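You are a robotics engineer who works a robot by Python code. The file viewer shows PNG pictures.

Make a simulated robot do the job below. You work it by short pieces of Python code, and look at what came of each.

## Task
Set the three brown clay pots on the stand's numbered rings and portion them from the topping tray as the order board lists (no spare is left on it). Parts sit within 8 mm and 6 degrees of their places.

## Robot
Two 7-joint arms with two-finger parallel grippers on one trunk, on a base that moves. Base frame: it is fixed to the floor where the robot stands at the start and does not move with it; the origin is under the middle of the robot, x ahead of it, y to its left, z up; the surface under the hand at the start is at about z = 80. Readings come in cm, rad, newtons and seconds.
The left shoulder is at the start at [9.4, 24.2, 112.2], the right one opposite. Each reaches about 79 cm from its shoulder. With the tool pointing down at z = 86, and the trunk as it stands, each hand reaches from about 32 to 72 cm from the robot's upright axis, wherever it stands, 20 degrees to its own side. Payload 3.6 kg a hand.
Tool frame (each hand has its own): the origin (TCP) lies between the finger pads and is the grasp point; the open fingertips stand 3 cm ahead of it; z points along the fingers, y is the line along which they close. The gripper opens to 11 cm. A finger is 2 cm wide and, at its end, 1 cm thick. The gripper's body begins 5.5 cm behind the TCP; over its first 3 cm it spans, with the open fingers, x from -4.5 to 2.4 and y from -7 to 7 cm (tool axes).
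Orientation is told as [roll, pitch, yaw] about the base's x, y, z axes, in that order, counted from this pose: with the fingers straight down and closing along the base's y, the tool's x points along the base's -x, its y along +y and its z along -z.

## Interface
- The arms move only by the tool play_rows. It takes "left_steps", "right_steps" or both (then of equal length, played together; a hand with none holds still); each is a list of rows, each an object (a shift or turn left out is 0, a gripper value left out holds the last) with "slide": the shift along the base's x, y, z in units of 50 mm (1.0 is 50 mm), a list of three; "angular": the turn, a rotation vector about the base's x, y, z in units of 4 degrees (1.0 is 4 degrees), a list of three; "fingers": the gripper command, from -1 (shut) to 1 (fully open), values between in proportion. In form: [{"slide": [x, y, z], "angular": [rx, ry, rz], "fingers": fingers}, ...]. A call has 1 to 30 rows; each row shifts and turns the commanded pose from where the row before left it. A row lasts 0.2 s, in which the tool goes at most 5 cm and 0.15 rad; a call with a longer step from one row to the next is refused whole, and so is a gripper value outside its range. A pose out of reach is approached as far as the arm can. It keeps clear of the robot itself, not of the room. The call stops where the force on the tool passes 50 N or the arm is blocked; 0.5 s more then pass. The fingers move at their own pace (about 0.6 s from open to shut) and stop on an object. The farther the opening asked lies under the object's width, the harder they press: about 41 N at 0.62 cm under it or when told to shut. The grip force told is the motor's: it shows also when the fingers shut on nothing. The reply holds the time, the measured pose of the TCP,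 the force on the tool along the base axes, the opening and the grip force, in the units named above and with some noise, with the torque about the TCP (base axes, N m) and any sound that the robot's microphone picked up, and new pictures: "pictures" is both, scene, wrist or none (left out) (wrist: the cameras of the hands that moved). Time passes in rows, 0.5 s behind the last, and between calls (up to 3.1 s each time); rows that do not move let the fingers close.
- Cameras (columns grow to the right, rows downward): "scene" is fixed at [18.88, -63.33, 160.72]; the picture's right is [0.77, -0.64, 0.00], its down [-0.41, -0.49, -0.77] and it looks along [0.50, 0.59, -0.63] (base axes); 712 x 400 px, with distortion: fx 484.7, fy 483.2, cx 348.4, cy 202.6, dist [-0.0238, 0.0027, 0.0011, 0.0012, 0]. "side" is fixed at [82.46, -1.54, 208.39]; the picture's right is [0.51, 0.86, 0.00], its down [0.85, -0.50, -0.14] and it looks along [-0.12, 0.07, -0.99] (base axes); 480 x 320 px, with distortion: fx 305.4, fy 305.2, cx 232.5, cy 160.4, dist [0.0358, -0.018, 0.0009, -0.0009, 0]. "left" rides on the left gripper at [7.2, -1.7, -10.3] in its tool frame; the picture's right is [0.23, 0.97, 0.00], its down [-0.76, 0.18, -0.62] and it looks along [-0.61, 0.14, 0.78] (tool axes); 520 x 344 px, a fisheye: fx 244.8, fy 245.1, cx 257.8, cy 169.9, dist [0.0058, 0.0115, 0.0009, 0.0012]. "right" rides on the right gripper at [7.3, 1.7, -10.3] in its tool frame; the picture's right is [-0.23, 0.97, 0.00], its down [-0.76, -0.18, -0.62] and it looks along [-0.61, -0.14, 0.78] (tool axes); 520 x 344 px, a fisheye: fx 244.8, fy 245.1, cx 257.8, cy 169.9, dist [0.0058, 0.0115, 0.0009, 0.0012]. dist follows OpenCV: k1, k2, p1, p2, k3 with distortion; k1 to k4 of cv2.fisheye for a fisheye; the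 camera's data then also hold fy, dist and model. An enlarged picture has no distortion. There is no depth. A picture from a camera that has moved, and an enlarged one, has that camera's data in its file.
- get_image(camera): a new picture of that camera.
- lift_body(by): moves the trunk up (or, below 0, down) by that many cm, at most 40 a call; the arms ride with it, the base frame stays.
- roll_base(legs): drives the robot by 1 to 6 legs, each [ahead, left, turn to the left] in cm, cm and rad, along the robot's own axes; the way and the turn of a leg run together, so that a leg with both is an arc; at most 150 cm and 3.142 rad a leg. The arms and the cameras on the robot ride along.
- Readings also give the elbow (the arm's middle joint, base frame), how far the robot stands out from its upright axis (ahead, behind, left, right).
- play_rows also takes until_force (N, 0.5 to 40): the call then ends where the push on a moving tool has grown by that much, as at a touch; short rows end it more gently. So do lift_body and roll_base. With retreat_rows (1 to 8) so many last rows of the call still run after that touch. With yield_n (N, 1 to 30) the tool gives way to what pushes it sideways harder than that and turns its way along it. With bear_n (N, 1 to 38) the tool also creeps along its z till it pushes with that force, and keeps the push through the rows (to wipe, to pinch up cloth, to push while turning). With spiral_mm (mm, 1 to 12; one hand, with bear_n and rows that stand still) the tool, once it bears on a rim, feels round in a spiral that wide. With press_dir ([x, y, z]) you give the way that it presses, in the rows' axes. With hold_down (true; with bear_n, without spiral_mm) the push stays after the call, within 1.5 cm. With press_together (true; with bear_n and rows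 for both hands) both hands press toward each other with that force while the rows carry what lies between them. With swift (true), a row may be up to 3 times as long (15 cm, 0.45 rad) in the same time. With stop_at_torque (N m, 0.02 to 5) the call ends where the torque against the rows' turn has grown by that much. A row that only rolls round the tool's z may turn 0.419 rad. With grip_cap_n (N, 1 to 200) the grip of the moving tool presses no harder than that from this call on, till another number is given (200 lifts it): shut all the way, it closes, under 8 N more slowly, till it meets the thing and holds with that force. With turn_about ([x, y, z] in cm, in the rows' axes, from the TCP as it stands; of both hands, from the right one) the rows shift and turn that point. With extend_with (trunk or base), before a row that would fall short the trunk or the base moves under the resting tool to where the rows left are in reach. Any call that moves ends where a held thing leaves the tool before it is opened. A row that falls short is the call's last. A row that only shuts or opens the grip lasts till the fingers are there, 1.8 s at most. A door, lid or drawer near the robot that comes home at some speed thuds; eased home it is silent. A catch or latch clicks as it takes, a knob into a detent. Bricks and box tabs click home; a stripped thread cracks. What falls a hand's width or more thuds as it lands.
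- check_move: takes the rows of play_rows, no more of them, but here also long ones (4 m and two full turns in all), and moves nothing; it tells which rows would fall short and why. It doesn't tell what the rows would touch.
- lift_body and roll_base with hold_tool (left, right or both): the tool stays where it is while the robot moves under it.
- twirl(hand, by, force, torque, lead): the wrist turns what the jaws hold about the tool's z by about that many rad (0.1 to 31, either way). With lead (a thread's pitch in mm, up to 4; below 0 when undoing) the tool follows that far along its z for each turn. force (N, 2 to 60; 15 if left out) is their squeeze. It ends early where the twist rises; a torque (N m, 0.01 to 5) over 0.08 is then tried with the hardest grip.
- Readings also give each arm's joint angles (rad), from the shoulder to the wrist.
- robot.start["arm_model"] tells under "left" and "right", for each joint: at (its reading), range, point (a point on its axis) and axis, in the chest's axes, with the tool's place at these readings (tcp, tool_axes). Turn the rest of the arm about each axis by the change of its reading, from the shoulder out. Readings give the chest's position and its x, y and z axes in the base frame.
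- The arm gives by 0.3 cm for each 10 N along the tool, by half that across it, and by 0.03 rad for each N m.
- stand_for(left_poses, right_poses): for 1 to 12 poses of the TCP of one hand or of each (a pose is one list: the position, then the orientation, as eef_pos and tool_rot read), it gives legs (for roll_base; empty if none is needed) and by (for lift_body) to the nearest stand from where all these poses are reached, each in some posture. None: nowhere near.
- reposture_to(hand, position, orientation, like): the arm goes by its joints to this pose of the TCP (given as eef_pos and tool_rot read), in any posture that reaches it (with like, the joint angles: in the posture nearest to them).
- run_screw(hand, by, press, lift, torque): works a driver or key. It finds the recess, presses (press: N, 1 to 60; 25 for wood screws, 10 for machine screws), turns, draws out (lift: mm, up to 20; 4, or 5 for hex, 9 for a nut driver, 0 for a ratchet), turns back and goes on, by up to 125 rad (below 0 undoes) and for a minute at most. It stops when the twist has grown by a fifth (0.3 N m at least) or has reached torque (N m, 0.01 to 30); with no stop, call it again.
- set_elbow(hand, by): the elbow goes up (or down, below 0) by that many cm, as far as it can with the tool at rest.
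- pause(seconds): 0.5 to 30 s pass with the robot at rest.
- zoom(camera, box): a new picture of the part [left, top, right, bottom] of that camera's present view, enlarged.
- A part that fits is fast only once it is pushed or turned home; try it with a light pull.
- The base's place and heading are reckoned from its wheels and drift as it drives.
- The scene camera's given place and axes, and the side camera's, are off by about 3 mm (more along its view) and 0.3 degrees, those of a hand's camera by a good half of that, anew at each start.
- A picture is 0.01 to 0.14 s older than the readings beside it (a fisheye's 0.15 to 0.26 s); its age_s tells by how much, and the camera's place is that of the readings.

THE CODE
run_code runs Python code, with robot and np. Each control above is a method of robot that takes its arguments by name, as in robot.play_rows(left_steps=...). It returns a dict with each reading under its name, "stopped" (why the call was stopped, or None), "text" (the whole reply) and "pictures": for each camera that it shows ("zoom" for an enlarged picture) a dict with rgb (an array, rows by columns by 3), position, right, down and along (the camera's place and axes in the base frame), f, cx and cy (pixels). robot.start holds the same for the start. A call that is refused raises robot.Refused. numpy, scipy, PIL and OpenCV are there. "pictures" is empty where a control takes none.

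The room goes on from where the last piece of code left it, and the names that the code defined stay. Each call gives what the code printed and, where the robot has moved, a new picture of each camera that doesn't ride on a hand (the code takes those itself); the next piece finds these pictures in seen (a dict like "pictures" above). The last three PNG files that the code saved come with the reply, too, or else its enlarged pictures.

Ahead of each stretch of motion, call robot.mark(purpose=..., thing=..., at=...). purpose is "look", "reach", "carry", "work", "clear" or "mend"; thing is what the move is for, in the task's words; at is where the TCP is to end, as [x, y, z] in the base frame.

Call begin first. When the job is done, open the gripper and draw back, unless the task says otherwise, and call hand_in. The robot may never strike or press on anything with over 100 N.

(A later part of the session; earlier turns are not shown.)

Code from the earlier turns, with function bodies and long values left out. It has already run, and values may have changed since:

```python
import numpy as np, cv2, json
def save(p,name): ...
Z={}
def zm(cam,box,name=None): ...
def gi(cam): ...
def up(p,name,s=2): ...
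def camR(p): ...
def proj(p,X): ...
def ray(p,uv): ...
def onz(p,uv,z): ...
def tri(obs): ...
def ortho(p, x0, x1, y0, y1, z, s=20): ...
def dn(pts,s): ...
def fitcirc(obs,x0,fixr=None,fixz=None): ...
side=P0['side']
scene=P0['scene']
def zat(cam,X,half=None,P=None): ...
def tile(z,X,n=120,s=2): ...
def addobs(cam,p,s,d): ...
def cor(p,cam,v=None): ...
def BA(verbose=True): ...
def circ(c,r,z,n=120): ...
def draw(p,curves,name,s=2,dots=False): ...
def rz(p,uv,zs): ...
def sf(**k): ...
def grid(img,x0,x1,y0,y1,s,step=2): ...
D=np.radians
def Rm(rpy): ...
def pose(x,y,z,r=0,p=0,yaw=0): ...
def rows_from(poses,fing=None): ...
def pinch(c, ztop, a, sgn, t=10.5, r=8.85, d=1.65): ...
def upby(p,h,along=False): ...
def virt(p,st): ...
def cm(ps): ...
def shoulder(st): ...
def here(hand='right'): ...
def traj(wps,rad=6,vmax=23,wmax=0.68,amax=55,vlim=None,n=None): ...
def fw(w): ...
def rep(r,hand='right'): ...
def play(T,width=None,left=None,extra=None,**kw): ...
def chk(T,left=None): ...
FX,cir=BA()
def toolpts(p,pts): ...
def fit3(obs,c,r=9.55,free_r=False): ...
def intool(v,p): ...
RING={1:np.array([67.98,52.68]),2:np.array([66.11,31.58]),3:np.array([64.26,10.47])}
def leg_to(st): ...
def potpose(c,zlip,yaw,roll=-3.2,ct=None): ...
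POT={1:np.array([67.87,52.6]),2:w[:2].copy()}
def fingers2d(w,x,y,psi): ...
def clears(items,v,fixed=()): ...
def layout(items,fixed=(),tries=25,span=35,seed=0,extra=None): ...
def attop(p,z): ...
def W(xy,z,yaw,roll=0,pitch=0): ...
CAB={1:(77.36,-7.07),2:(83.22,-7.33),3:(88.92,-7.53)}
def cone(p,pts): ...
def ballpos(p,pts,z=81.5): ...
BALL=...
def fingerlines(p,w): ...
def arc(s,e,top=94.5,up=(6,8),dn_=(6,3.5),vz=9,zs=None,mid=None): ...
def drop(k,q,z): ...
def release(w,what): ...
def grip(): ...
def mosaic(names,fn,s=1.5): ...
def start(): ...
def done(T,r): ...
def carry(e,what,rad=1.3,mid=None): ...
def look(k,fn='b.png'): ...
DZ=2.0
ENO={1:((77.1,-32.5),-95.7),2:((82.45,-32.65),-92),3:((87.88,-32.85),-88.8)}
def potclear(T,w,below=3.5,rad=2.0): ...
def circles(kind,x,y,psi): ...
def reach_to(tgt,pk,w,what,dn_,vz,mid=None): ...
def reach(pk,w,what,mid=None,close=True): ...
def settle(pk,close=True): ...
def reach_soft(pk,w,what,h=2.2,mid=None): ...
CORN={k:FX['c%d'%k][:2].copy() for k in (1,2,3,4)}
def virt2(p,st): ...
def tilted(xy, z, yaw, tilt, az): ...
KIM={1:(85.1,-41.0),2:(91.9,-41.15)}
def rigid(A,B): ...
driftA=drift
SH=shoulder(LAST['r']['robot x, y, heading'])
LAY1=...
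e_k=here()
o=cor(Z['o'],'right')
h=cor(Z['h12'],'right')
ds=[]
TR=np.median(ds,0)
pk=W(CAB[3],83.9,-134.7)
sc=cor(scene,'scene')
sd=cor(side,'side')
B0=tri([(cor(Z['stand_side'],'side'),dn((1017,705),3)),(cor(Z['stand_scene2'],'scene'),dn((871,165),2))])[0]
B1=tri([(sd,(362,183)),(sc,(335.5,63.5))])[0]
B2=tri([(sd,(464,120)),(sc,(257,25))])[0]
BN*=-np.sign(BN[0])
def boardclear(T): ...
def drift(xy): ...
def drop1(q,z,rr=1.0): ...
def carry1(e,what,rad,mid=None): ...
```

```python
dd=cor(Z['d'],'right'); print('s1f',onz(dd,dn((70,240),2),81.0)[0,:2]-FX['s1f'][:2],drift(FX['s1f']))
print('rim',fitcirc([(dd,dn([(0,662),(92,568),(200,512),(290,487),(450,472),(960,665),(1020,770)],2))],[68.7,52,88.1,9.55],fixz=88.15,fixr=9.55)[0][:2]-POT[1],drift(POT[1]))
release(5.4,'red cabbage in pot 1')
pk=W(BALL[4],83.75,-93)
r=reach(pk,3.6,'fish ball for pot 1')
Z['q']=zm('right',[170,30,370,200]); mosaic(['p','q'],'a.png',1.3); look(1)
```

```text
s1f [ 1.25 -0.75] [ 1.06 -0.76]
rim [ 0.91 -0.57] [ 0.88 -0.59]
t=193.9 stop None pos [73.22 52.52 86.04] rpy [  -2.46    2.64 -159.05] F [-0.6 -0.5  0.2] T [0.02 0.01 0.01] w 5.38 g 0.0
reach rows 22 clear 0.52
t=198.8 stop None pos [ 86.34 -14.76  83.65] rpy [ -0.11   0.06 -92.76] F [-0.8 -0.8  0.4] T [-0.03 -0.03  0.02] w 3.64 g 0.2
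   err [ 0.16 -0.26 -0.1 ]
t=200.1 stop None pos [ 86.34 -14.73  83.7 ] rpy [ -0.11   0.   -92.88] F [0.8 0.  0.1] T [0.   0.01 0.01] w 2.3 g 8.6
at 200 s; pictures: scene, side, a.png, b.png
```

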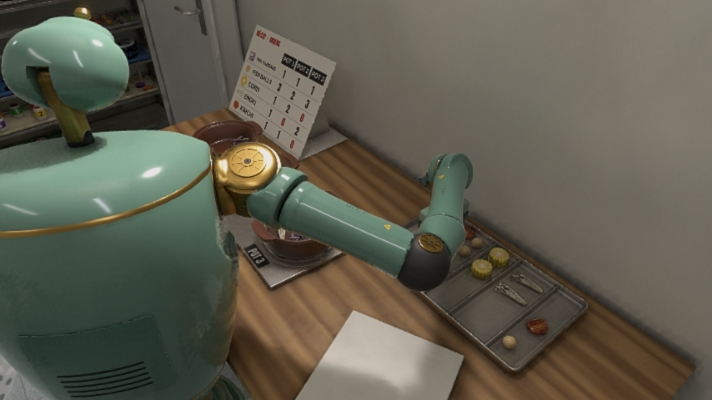

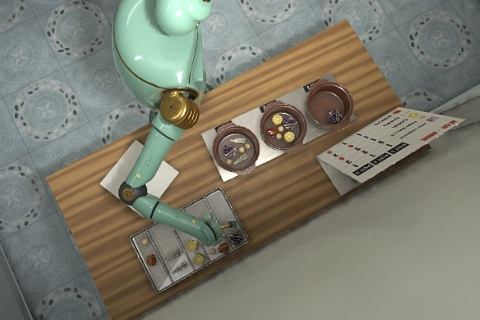

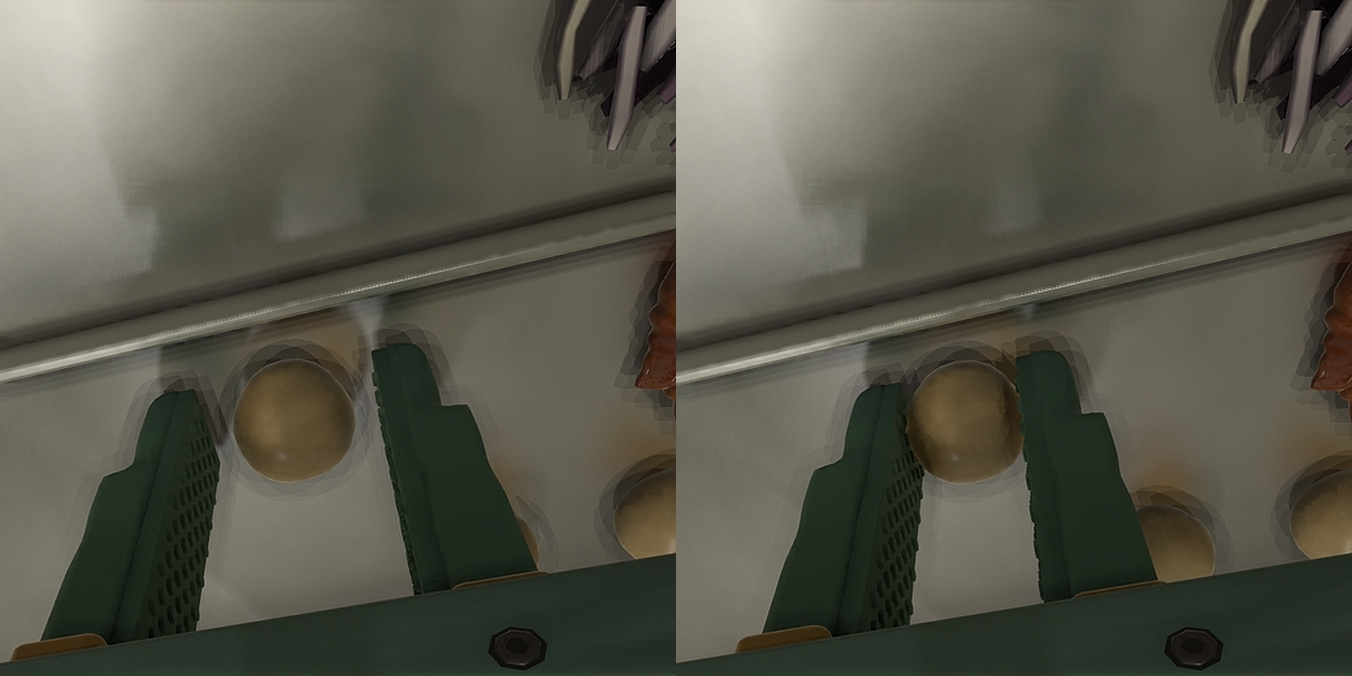

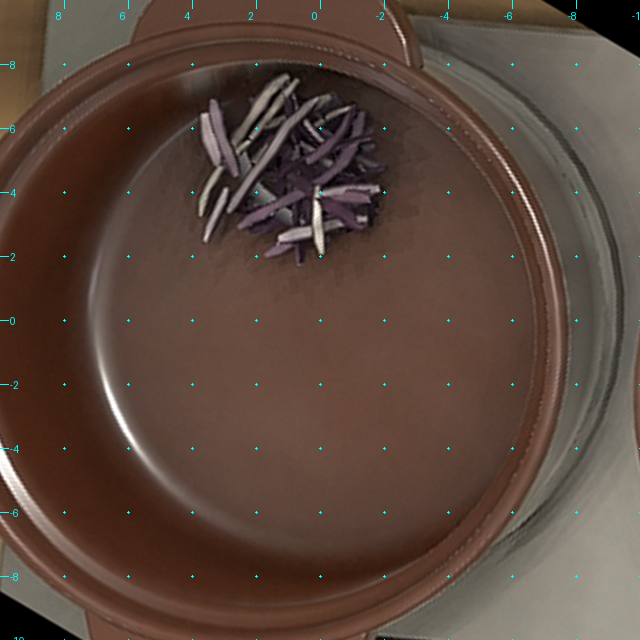

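```python
carry1(drop1(LAY1[1],83.7+DZ,0.3),'fish ball into pot 1',1.3)
release(3.3,'fish ball in pot 1')
pk=W(BALL[7],83.75,-93); pk[:2]+=[-0.15,0.05]
r=reach(pk,3.4,'fish ball for pot 1')
Z['q']=zm('right',[170,30,370,200]); mosaic(['d','p','q'],'a.png',1); look(1)
```

```text
tilt 10.7 [68.02 57.14 85.71]
board 10.9
carry rows 23 clear 0.61
t=205.1 stop None pos [68.04 57.1  85.7 ] rpy [  4.64   9.74 -82.56] F [0.1 0.1 0.3] T [ 0.02 -0.05 -0.02] w 2.29 g 8.9
   err [ 0.02 -0.04 -0.01]
t=205.7 stop None pos [67.94 57.2  85.55] rpy [  4.64   9.74 -82.56] F [ 0.4 -1.2  0.3] T [ 0.01 -0.02 -0.04] w 3.27 g 0.0
reach rows 24 clear 0.52
t=211.0 stop None pos [ 89.45 -19.07  83.63] rpy [ -0.06   0.17 -92.7 ] F [-0.2 -0.4 -0.1] T [-0.01 -0.05  0.  ] w 3.37 g 0.0
   err [-0.02  0.09 -0.12]
t=212.3 stop None pos [ 89.46 -19.11  83.77] rpy [ -0.06   0.11 -92.99] F [-0.7 -0.4  1.4] T [-0.02  0.01  0.02] w 2.16 g 8.1
at 212 s; pictures: scene, side, a.png, b.png
```

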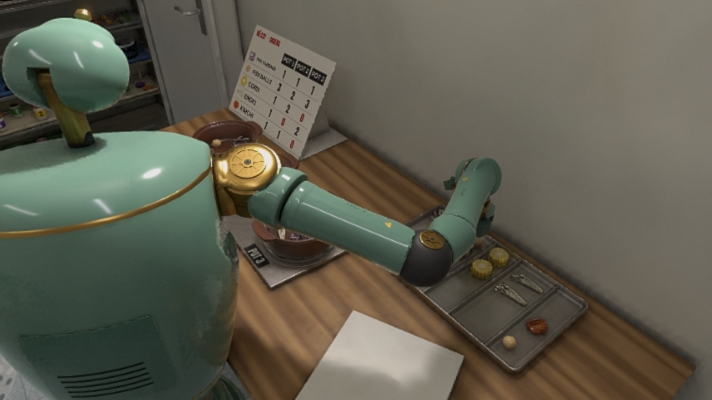

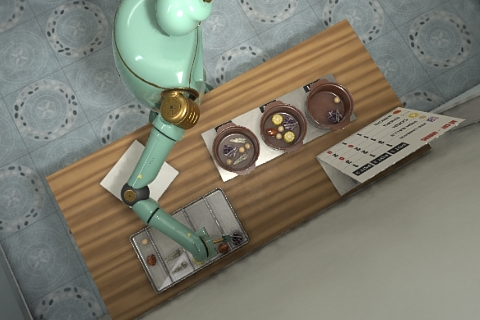

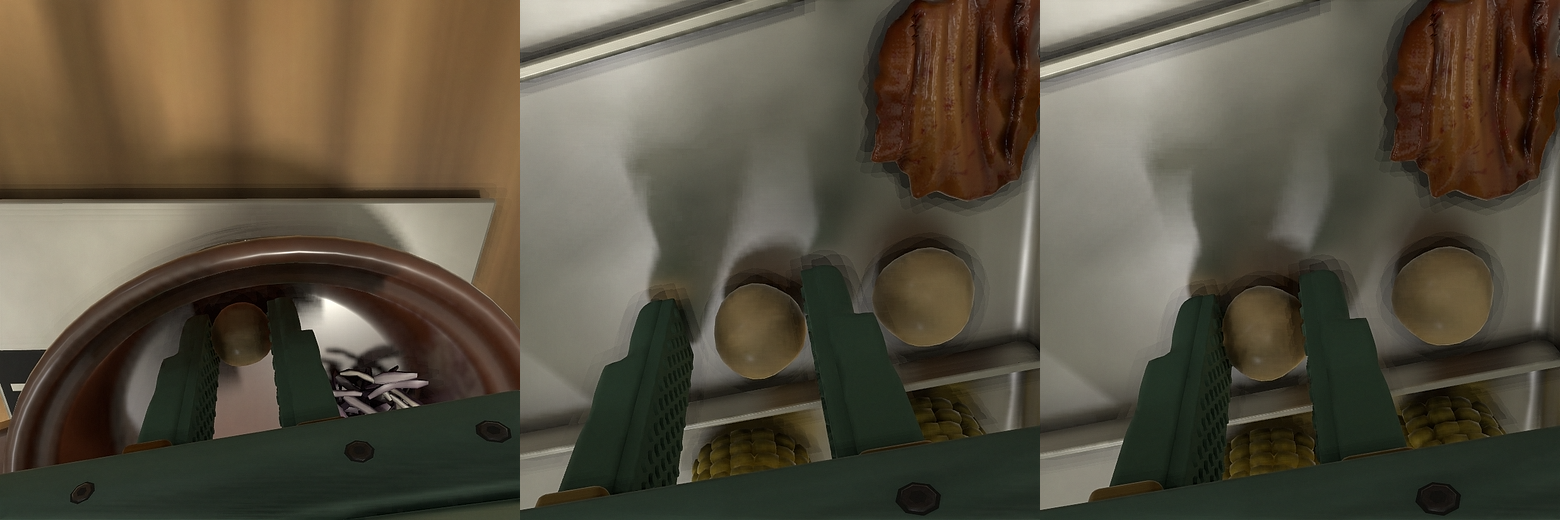

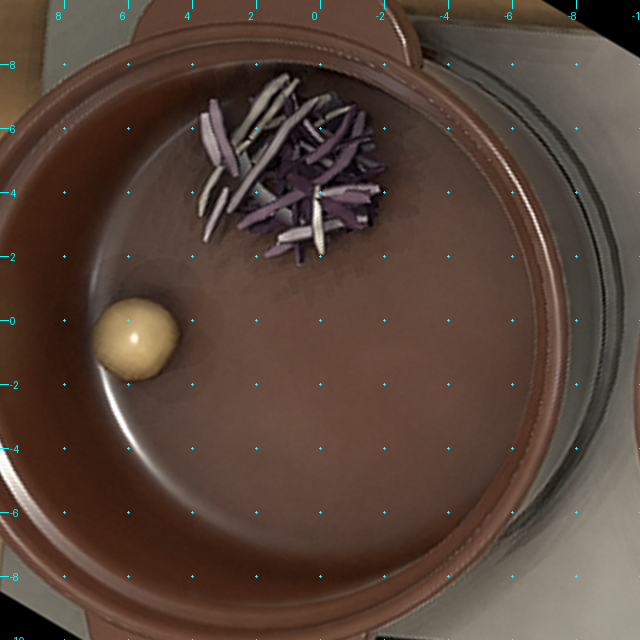

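```python
carry1(drop1(LAY1[2],83.75+DZ,0.3),'fish ball into pot 1',1.3)
release(3.3,'fish ball in pot 1')
pk=tilted(np.array(BALL[8])+drift(BALL[8])+[-0.02,-0.05],83.88,-93,6,-3); print(pk[:3],np.degrees(pk[3:]),toolpts(pk,[[0,7,-5.5],[0,7,-8.5],[0,2.7,3],[0,-2.7,3]]))
r=reach(pk,3.5,'fish ball for pot 1')
Z['q']=zm('right',[170,30,370,200]); mosaic(['d','p','q'],'a.png',1); look(1)
```

```text
tilt 8.9 [70.61 55.56 85.77]
board 8.2
carry rows 24 clear 0.99
t=217.6 stop None pos [70.58 55.73 85.87] rpy [  6.53   5.67 -62.97] F [-0.9  0.1  0.1] T [ 0.   -0.01  0.02] w 2.16 g 7.7
   err [-0.03  0.17  0.1 ]
t=218.1 stop None pos [70.62 55.77 85.91] rpy [  6.53   5.67 -62.97] F [0.3 0.1 0.6] T [-0.02  0.   -0.01] w 3.26 g 0.1
[ 93.69 -19.41  83.87] [  6.   0. -93.] [[100.07 -19.75  90.07]
 [ 99.76 -19.73  93.05]
 [ 96.69 -19.57  81.17]
 [ 91.32 -19.29  80.6 ]]
reach rows 24 clear 0.53
t=223.3 stop None pos [ 93.58 -19.22  83.72] rpy [  6.02   0.   -92.82] F [ 0.   0.  -0.2] T [ 0.01 -0.02  0.02] w 3.49 g 0.1
   err [-0.11  0.19 -0.15]
t=224.5 stop None pos [ 93.56 -19.22  83.71] rpy [  6.02  -0.11 -92.82] F [0.4 0.4 0.4] T [0.02 0.01 0.01] w 2.35 g 7.5
at 225 s; pictures: scene, side, a.png, b.png
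```

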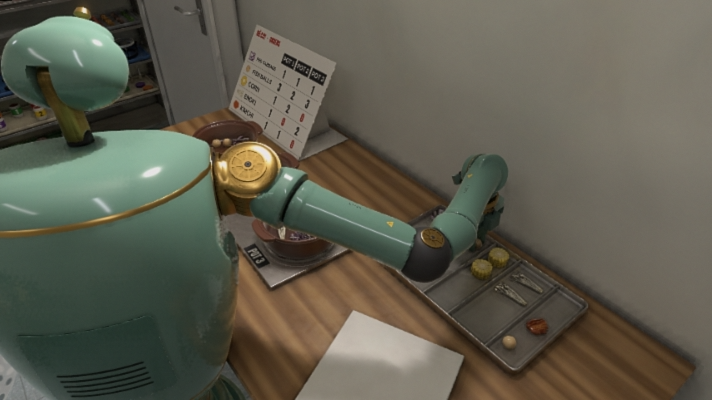

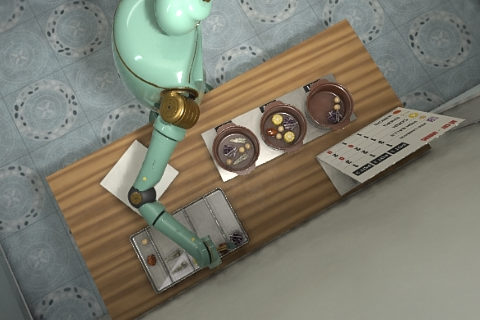

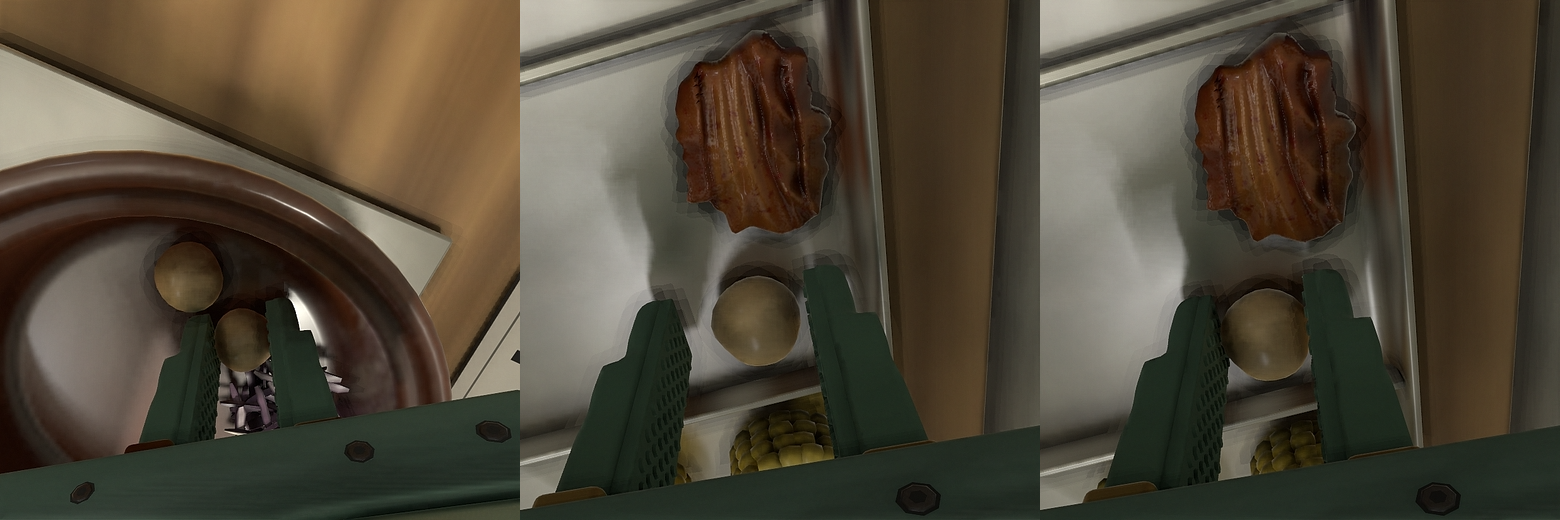

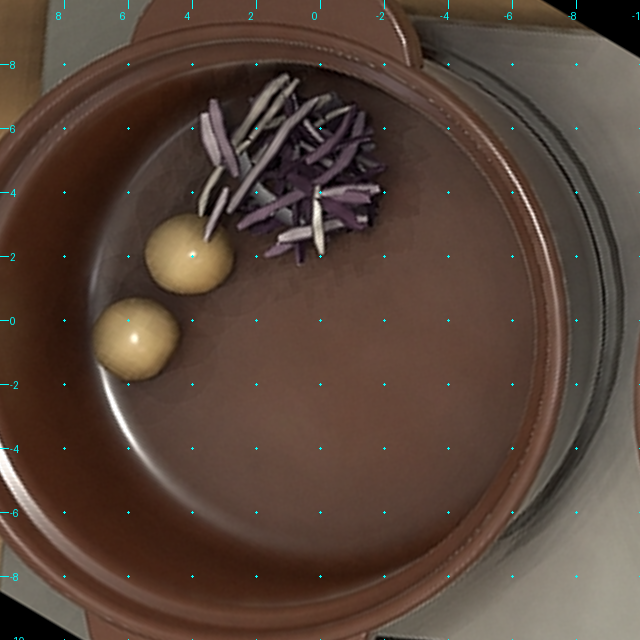

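```python
fixed=[(4.65,0.9,2.4),(-0.6,5.75,1.25),(2.05,4.1,1.25)]
lim=np.array([62.5,60.5,60.5,60.5])
REST=layout([('ball',-92),('corn',-130),('enoki',-90),('kim',-115)],fixed=fixed,tries=150,span=60,seed=5,extra=lambda v: lim-np.hypot(*(POT[1]+drift(POT[1])+v[:,:2]-SH).T))
```

```text
clearance 0.49
ball [ 2.98 -3.16] -87
corn [-1.21 -4.48] -113
enoki [-4.36  0.51] -80
kim [-0.39  1.01] -144
at 225 s; pictures: none, as the robot has not moved
```

```python
carry1(drop1(REST[0],83.72+DZ,0.0),'fish ball into pot 1',1.3)
release(3.3,'fish ball in pot 1')
pk=W(CORN[3],84.25,-132.3); pk[:2]+=[0.03,0]
r=reach_soft(pk,5.1,'corn for pot 1',h=2.0)
Z['q']=zm('right',[170,30,370,200]); mosaic(['d','p','q'],'a.png',1); look(1)
```

```text
tilt 0 [71.66 48.8  85.72]
board 8.4
carry rows 23 clear 1.1
t=229.5 stop None pos [71.7  48.87 85.71] rpy [  0.06   0.06 -87.38] F [0.3 0.3 0.6] T [ 0.01  0.01 -0.02] w 2.35 g 7.3
   err [ 0.04  0.07 -0.01]
t=230.1 stop None pos [71.48 48.77 85.69] rpy [  0.06   0.06 -87.38] F [ 0.6 -0.2  0.2] T [-0.01  0.01 -0.01] w 3.27 g 0.1
reach rows 23 clear 0.74
t=235.4 stop None pos [ 87.78 -25.4   86.29] rpy [   0.17   -0.11 -132.24] F [0.  0.3 0.1] T [ 0.    0.   -0.01] w 5.07 g 0.2
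t=236.9 stop None pos [ 87.64 -25.4   84.24] rpy [   0.17    0.   -132.24] F [-0.4 -0.3  0. ] T [0.   0.03 0.03] w 5.07 g 0.1
   err [-0.14 -0.05 -0.01]
t=238.2 stop None pos [ 87.61 -25.39  84.27] rpy [   0.17   -0.11 -132.24] F [-0.6 -0.2  0.6] T [0.02 0.05 0.01] w 4.07 g 10.0
at 238 s; pictures: scene, side, a.png, b.png
```

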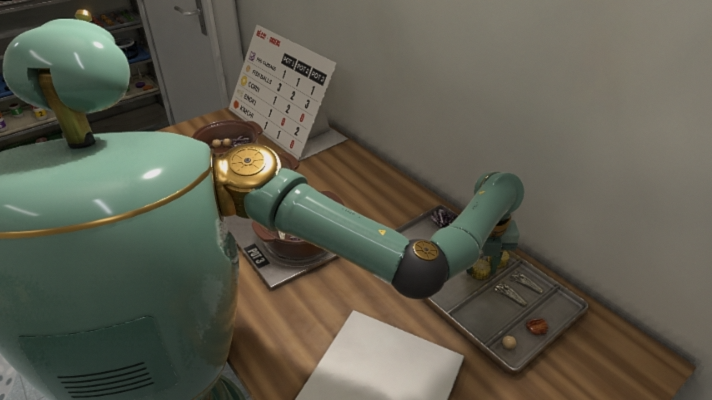

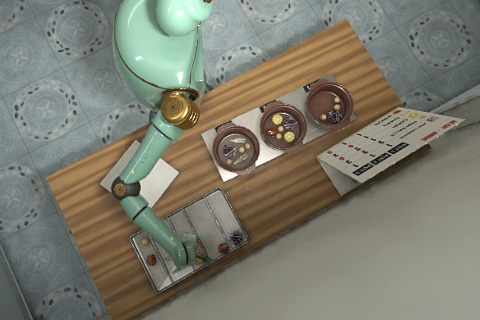

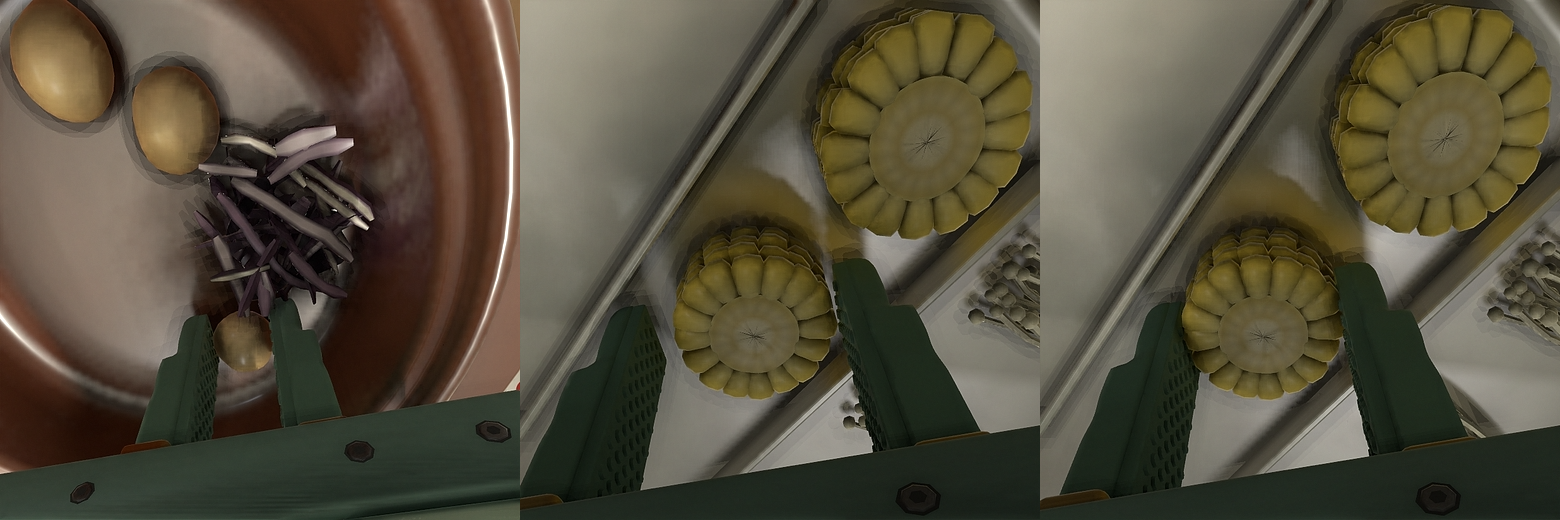

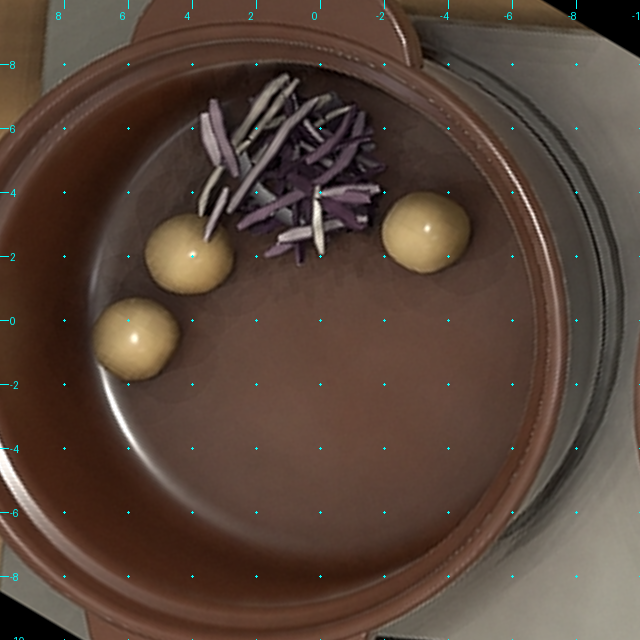

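```python
carry1(drop1(REST[1],84.25+DZ,2.1),'corn into pot 1',2.15)
release(4.9,'corn in pot 1')
pk=W(ENO[3][0],83.65,-90.2); pk[:2]+=[0.15,0]
r=reach(pk,3.6,'enoki for pot 1',mid=[pose(79,8,94.5,0,0,-101)])
Z['q']=zm('right',[170,30,370,200]); mosaic(['d','p','q'],'a.png',1); look(1)
```

```text
tilt 0 [67.45 47.55 86.25]
board 11.5
carry rows 23 clear 0.71
t=243.3 stop None pos [67.26 47.57 86.39] rpy [   0.06   -0.11 -113.04] F [ 0.  -0.4 -0.3] T [ 0.03 -0.03  0.01] w 4.07 g 9.9
   err [-0.19  0.02  0.14]
t=244.0 stop None pos [67.24 47.59 86.36] rpy [   0.06   -0.11 -113.04] F [-0.1 -0.1 -0.7] T [ 0.01 -0.01 -0.02] w 4.89 g 0.0
reach rows 25 clear 0.79
t=249.8 stop None pos [ 87.07 -33.84  83.73] rpy [ -0.17   0.17 -90.24] F [-0.3  0.  -0.3] T [0.01 0.01 0.04] w 3.69 g 0.0
   err [-0.17 -0.07  0.08]
t=251.8 stop None pos [ 87.05 -33.87  83.69] rpy [ -0.29   0.17 -90.13] F [-1.  -0.3 -0.3] T [-0.02  0.01  0.02] w 1.44 g 7.0
at 252 s; pictures: scene, side, a.png, b.png
```

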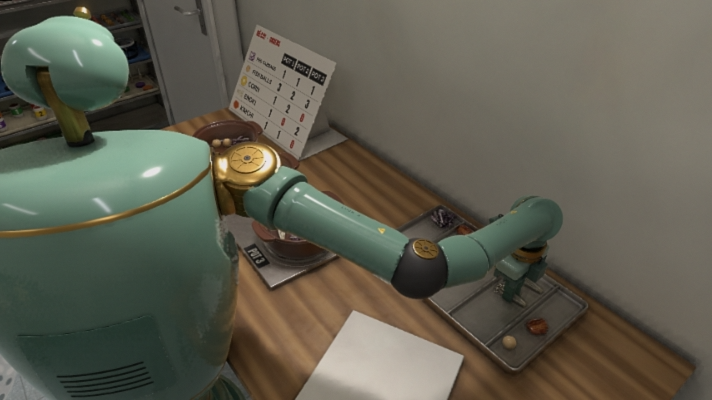

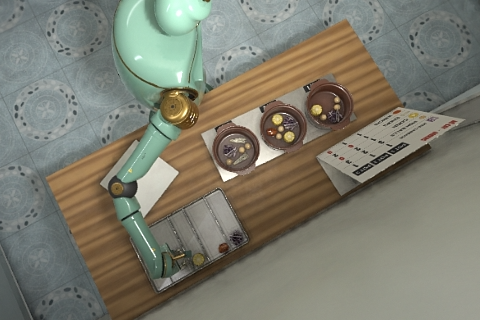

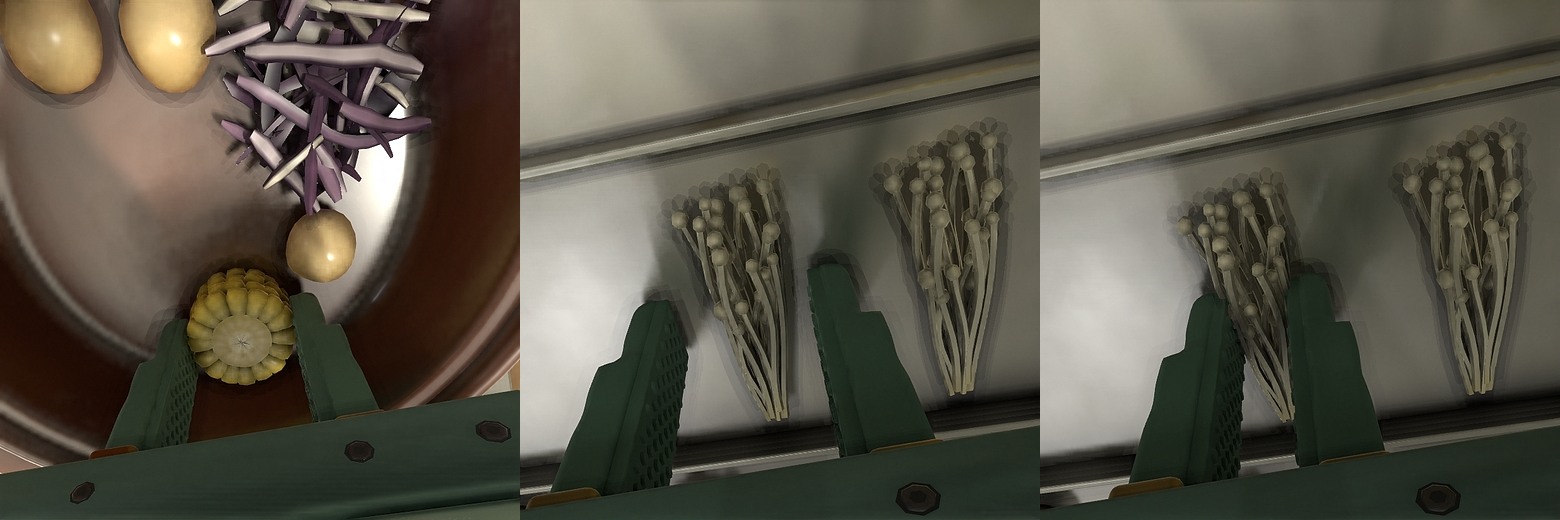

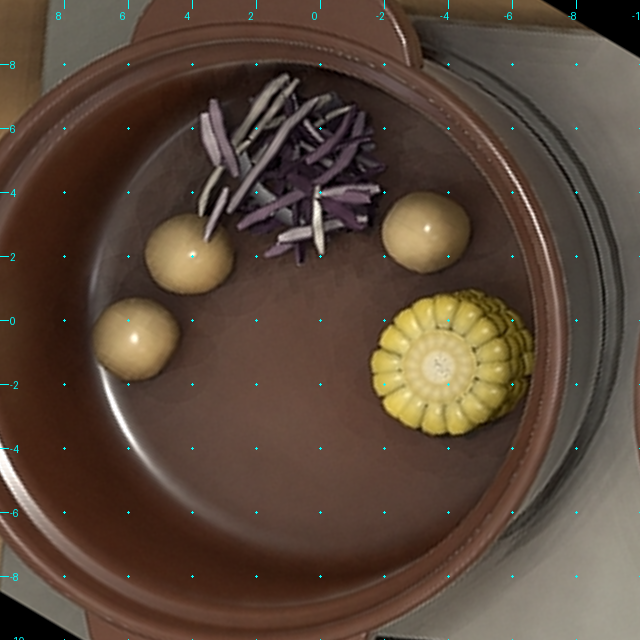

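```python
carry1(drop1(np.array([-4.35,0.7,D(-90)]),83.7+DZ,1.0),'enoki into pot 1','enoki',mid=[pose(79,8,94.5,0,0,-90)])
release(2.4,'enoki in pot 1')
pk=W(KIM[1],83.68,-111); pk[:2]+=[0.15,0]
r=reach_soft(pk,5.5,'kimchi for pot 1',h=1.9,mid=[pose(80,4,94.5,0,0,-100)])
Z['q']=zm('right',[170,30,370,200]); mosaic(['d','p','q'],'a.png',1); look(1)
```

```text
tilt 0 [64.41 52.78 85.7 ]
board 14.2
carry rows 27 clear 0.88
t=257.7 stop None pos [64.28 52.72 85.64] rpy [ -0.29   0.06 -90.13] F [ 0.5 -0.5  0.1] T [ 0.    0.03 -0.03] w 1.44 g 6.6
   err [-0.13 -0.06 -0.06]
t=258.2 stop None pos [64.3  52.76 85.67] rpy [ -0.29   0.06 -90.13] F [-0.1  0.1  0.4] T [0.   0.01 0.02] w 2.37 g 0.1
reach rows 27 clear 0.9
t=264.0 stop None pos [ 84.06 -41.78  85.61] rpy [  -0.11   -0.06 -111.1 ] F [0.1 0.5 0.3] T [-0.02  0.    0.04] w 5.45 g 0.1
t=265.3 stop None pos [ 84.16 -41.8   83.66] rpy [   0.     -0.17 -111.1 ] F [ 0.   0.4 -0.4] T [-0.01  0.01  0.03] w 5.45 g 0.1
   err [-0.14  0.07 -0.02]
t=266.9 stop None pos [ 84.18 -41.79  83.65] rpy [   0.     -0.17 -110.98] F [ 0.3 -0.1  0. ] T [ 0.    0.01 -0.01] w 3.9 g 9.3
at 267 s; pictures: scene, side, a.png, b.png
```

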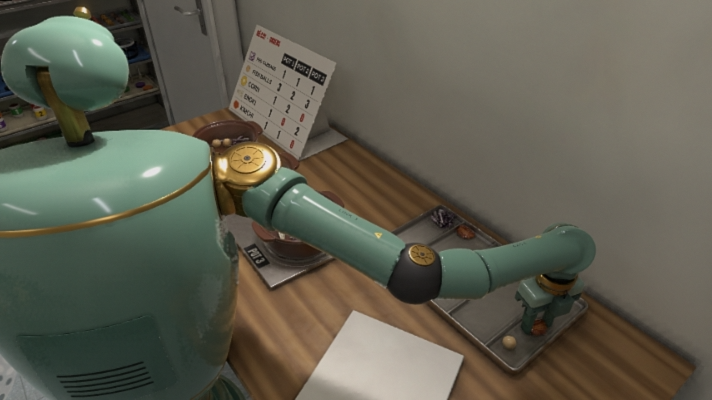

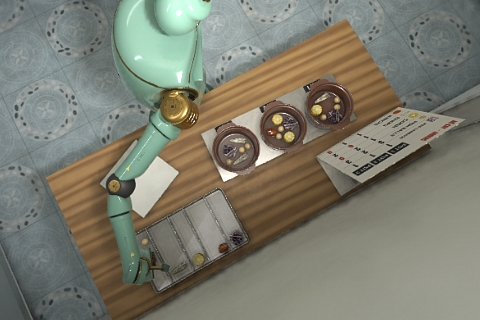

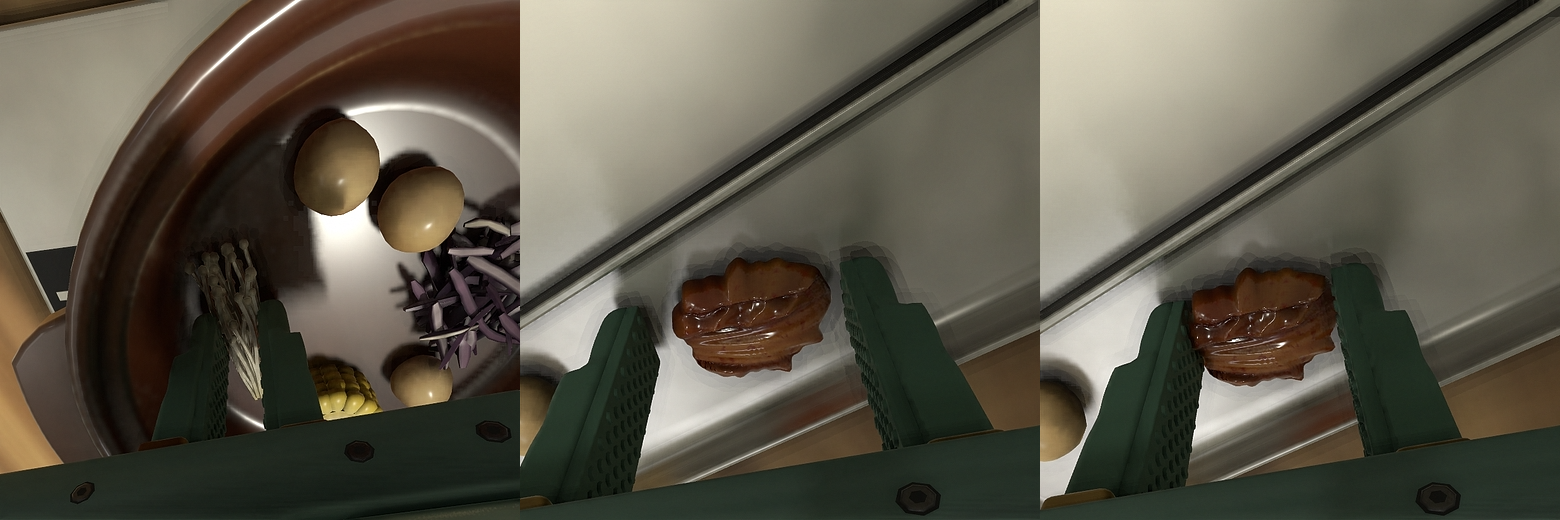

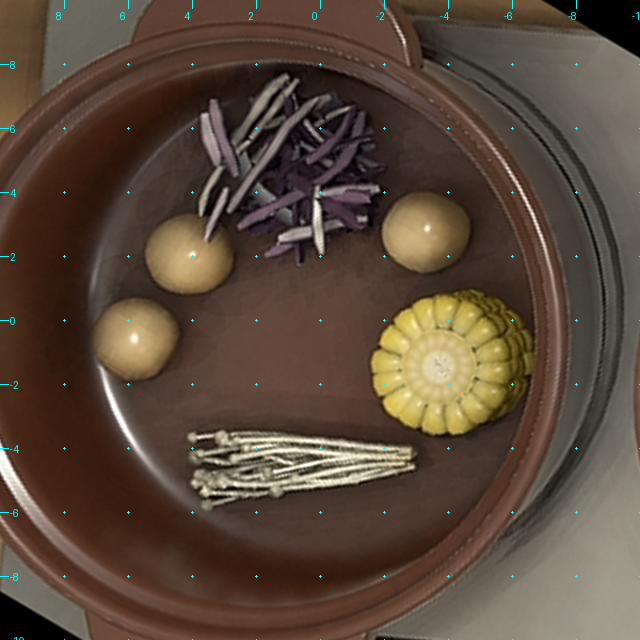

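```python
carry1(drop1(np.array([-0.35,1.0,D(-144)]),83.66+DZ,2.0),'kimchi into pot 1',2.15,mid=[pose(80,4,94.5,0,0,-127)])
release(4.7,'kimchi in pot 1')
s=start(); end=pose(76,20,106,0,0,-130)
T=traj([s,attop(s,100),end],rad=[(7,10)],amax=40); i=int(np.argmax(T[:,2]>95)); ws=[None]*(len(T)-1); ws[i]=11
print(chk(T),potclear(T[:i+1],4.7,rad=0,below=3),potclear(T[i:],11,rad=0,below=3),boardclear(T))
robot.mark(purpose='clear',thing='filled pots',at=[float(v) for v in end[:3]])
r=play(T,width=ws)
look(1,'a.png'); Z['fin']=zm('side',[195,60,370,190]); up(Z['fin'],'b.png',3)
Z['fint']=zm('side',[95,135,265,300]); up(Z['fint'],'c.png',3)
```

```text
tilt 0 [68.41 53.02 85.66]
board 10.1
carry rows 28 clear 2.65
t=272.8 stop None pos [68.36 53.13 85.56] rpy [   0.17   -0.17 -143.76] F [-0.3 -0.3 -0.1] T [ 0.01  0.02 -0.02] w 3.9 g 9.1
   err [-0.05  0.11 -0.1 ]
t=273.5 stop None pos [68.41 53.1  85.56] rpy [   0.17   -0.17 -143.76] F [-0.3 -0.3 -0.5] T [-0.01 -0.01 -0.02] w 4.69 g 0.1
True 2.8 6.0 10.1
t=276.5 stop None pos [ 76.22  20.11 106.05] rpy [   0.      0.   -130.06] F [ 0.6  1.  -0.1] T [0.01 0.04 0.02] w 10.99 g 0.1
at 276 s; pictures: scene, side, a.png, b.png, c.png
```

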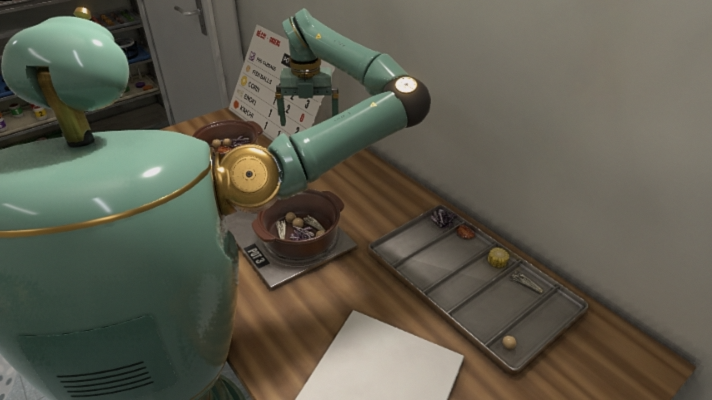

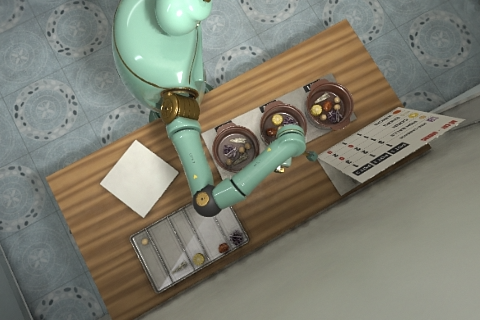

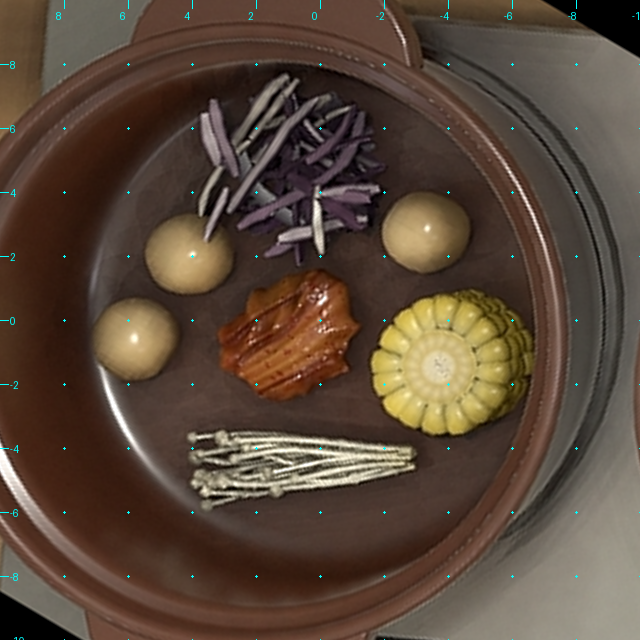

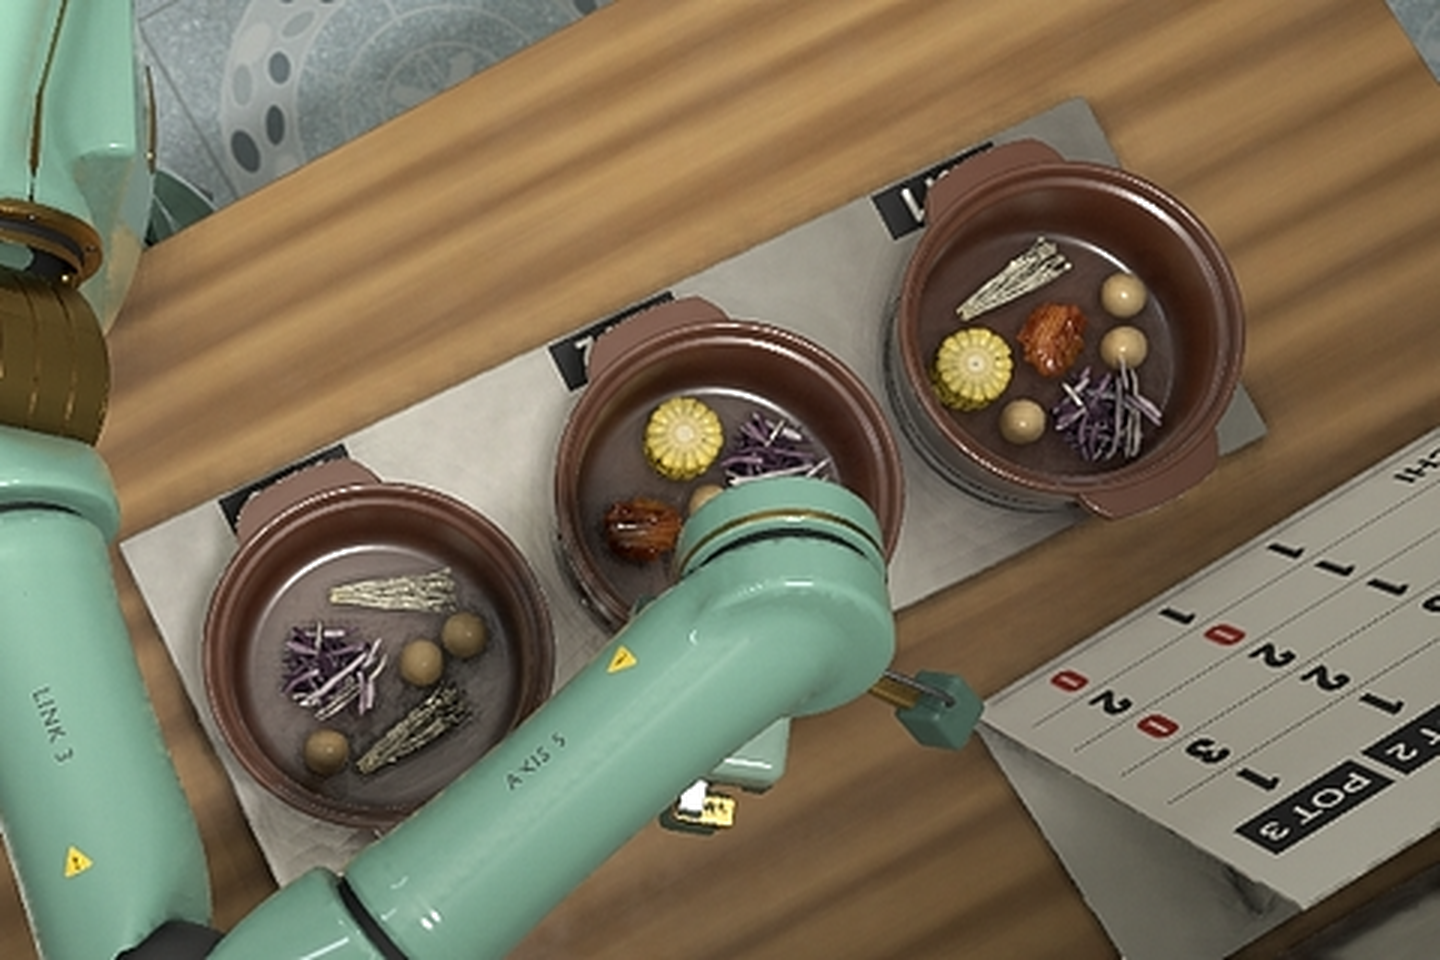

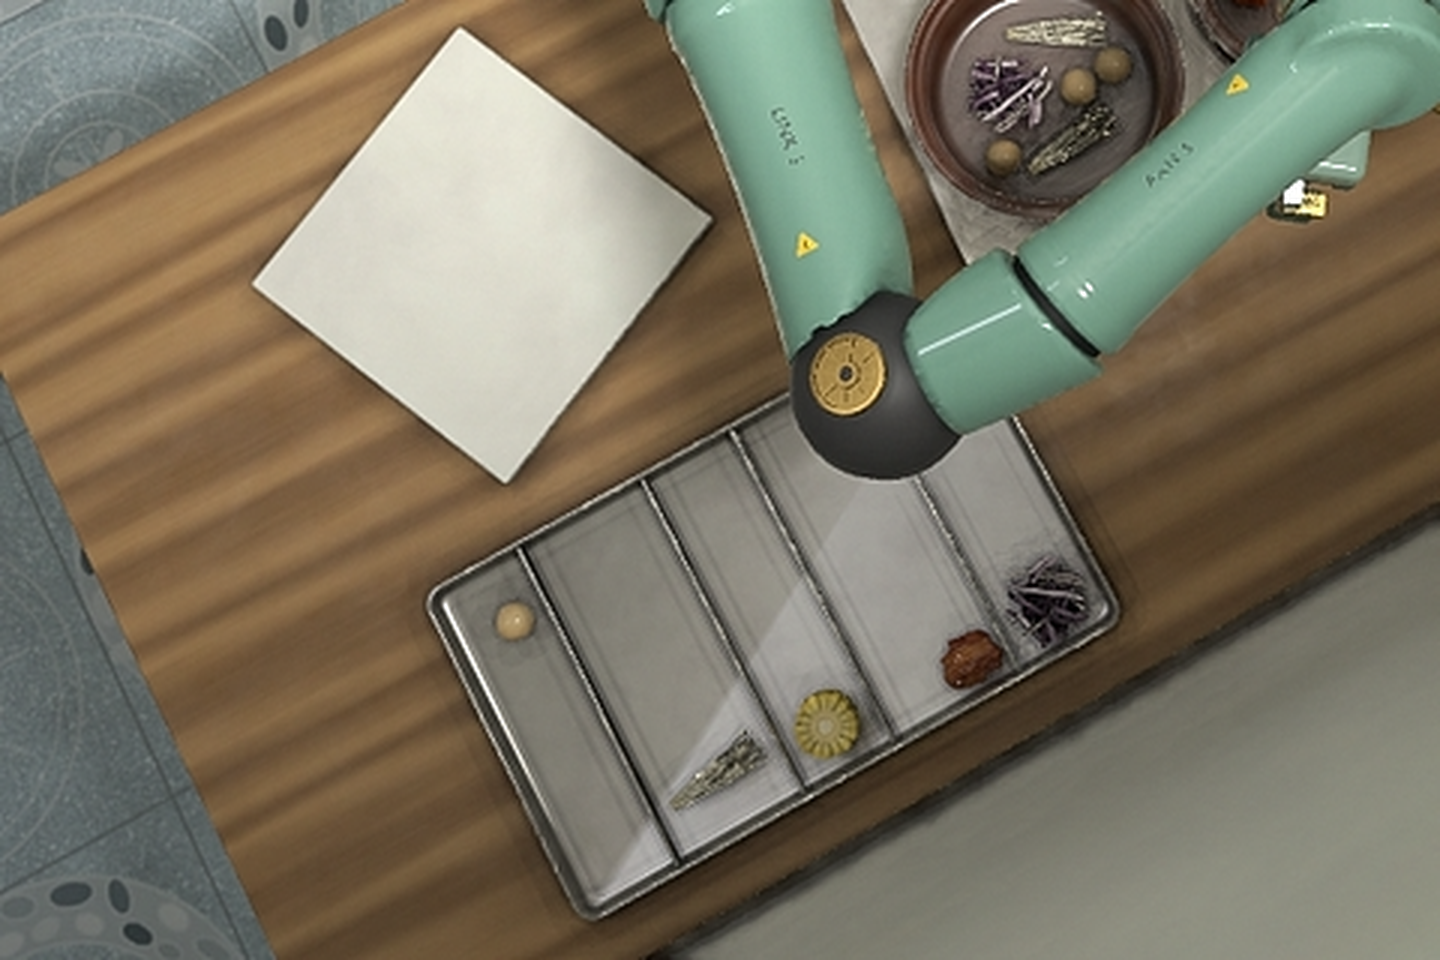

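```python
f=cor(Z['fin'],'side')
for k,pts in {1:[(1065,160),(1160,188),(1228,262),(1246,340),(1216,425),(1076,495),(990,484),(925,425),(897,330),(926,226)],2:[(730,320),(820,345),(885,415),(905,490),(555,490),(588,386),(575,570)],3:[(383,482),(470,508),(535,580),(555,655),(202,655),(238,548),(240,765),(320,822)]}.items():
    w=fitcirc([(f,dn(pts,3))],np.r_[RING[k],88,9.5],fixz=88.05)[0]; print(k,w[:2],'off cm',np.linalg.norm(w[:2]-RING[k]).round(2))
print('stand',onz(f,dn([(121,544),(1266,433)],3),81.0)[:,:2]-np.array([FX['s3n'][:2],FX['s1f'][:2]]))
ft=cor(Z['fint'],'side'); print('mat',onz(ft,dn([(459,28),(712,219)],3),80.85)[:,:2]-np.array([FX['m1'][:2],FX['m2'][:2]]),'spare corn',onz(ft,dn((826,726),3),82.7)[0,:2]-CORN[4])
up(gi('right'),'a.png',2)
```

```text
1 [67.9  52.34] off cm 0.35
2 [66.12 31.47] off cm 0.11
3 [64.26 10.29] off cm 0.18
stand [[ 0.08  0.12]
 [ 0.1  -0.07]]
mat [[-0.   -0.11]
 [ 0.04 -0.01]] spare corn [-0.13  0.01]
at 276 s; pictures: a.png
```

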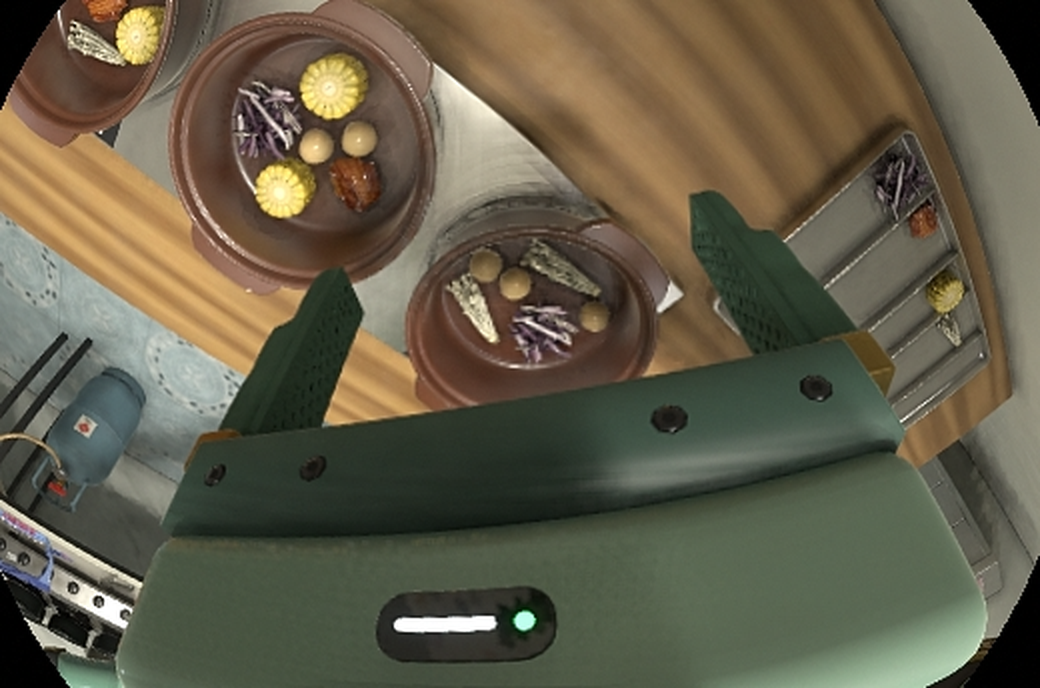

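```python
z=zm('side',[280,70,370,140]); up(z,'a.png',3)
g=lambda p: cv2.cvtColor(p['rgb'],cv2.COLOR_RGB2GRAY).astype(np.float32)
a,b=g(Z['s6']),g(z)
for n,(x0,y0,x1,y1) in dict(near=(185,35,275,75),left=(340,120,385,200),far=(262,235,360,282)).items():
    m=cv2.matchTemplate(b[y0-6:y1+6,x0-6:x1+6],a[y0:y1,x0:x1],cv2.TM_CCOEFF_NORMED); j,i=np.unravel_index(m.argmax(),m.shape); print(n,i-6,j-6,m.max().round(3),'px; 1 px = %.2f cm'%(130/z['f']))
```

```text
near 0 0 0.981 px; 1 px = 0.09 cm
left 0 0 0.983 px; 1 px = 0.09 cm
far 0 0 0.833 px; 1 px = 0.09 cm
at 276 s; pictures: a.png
```

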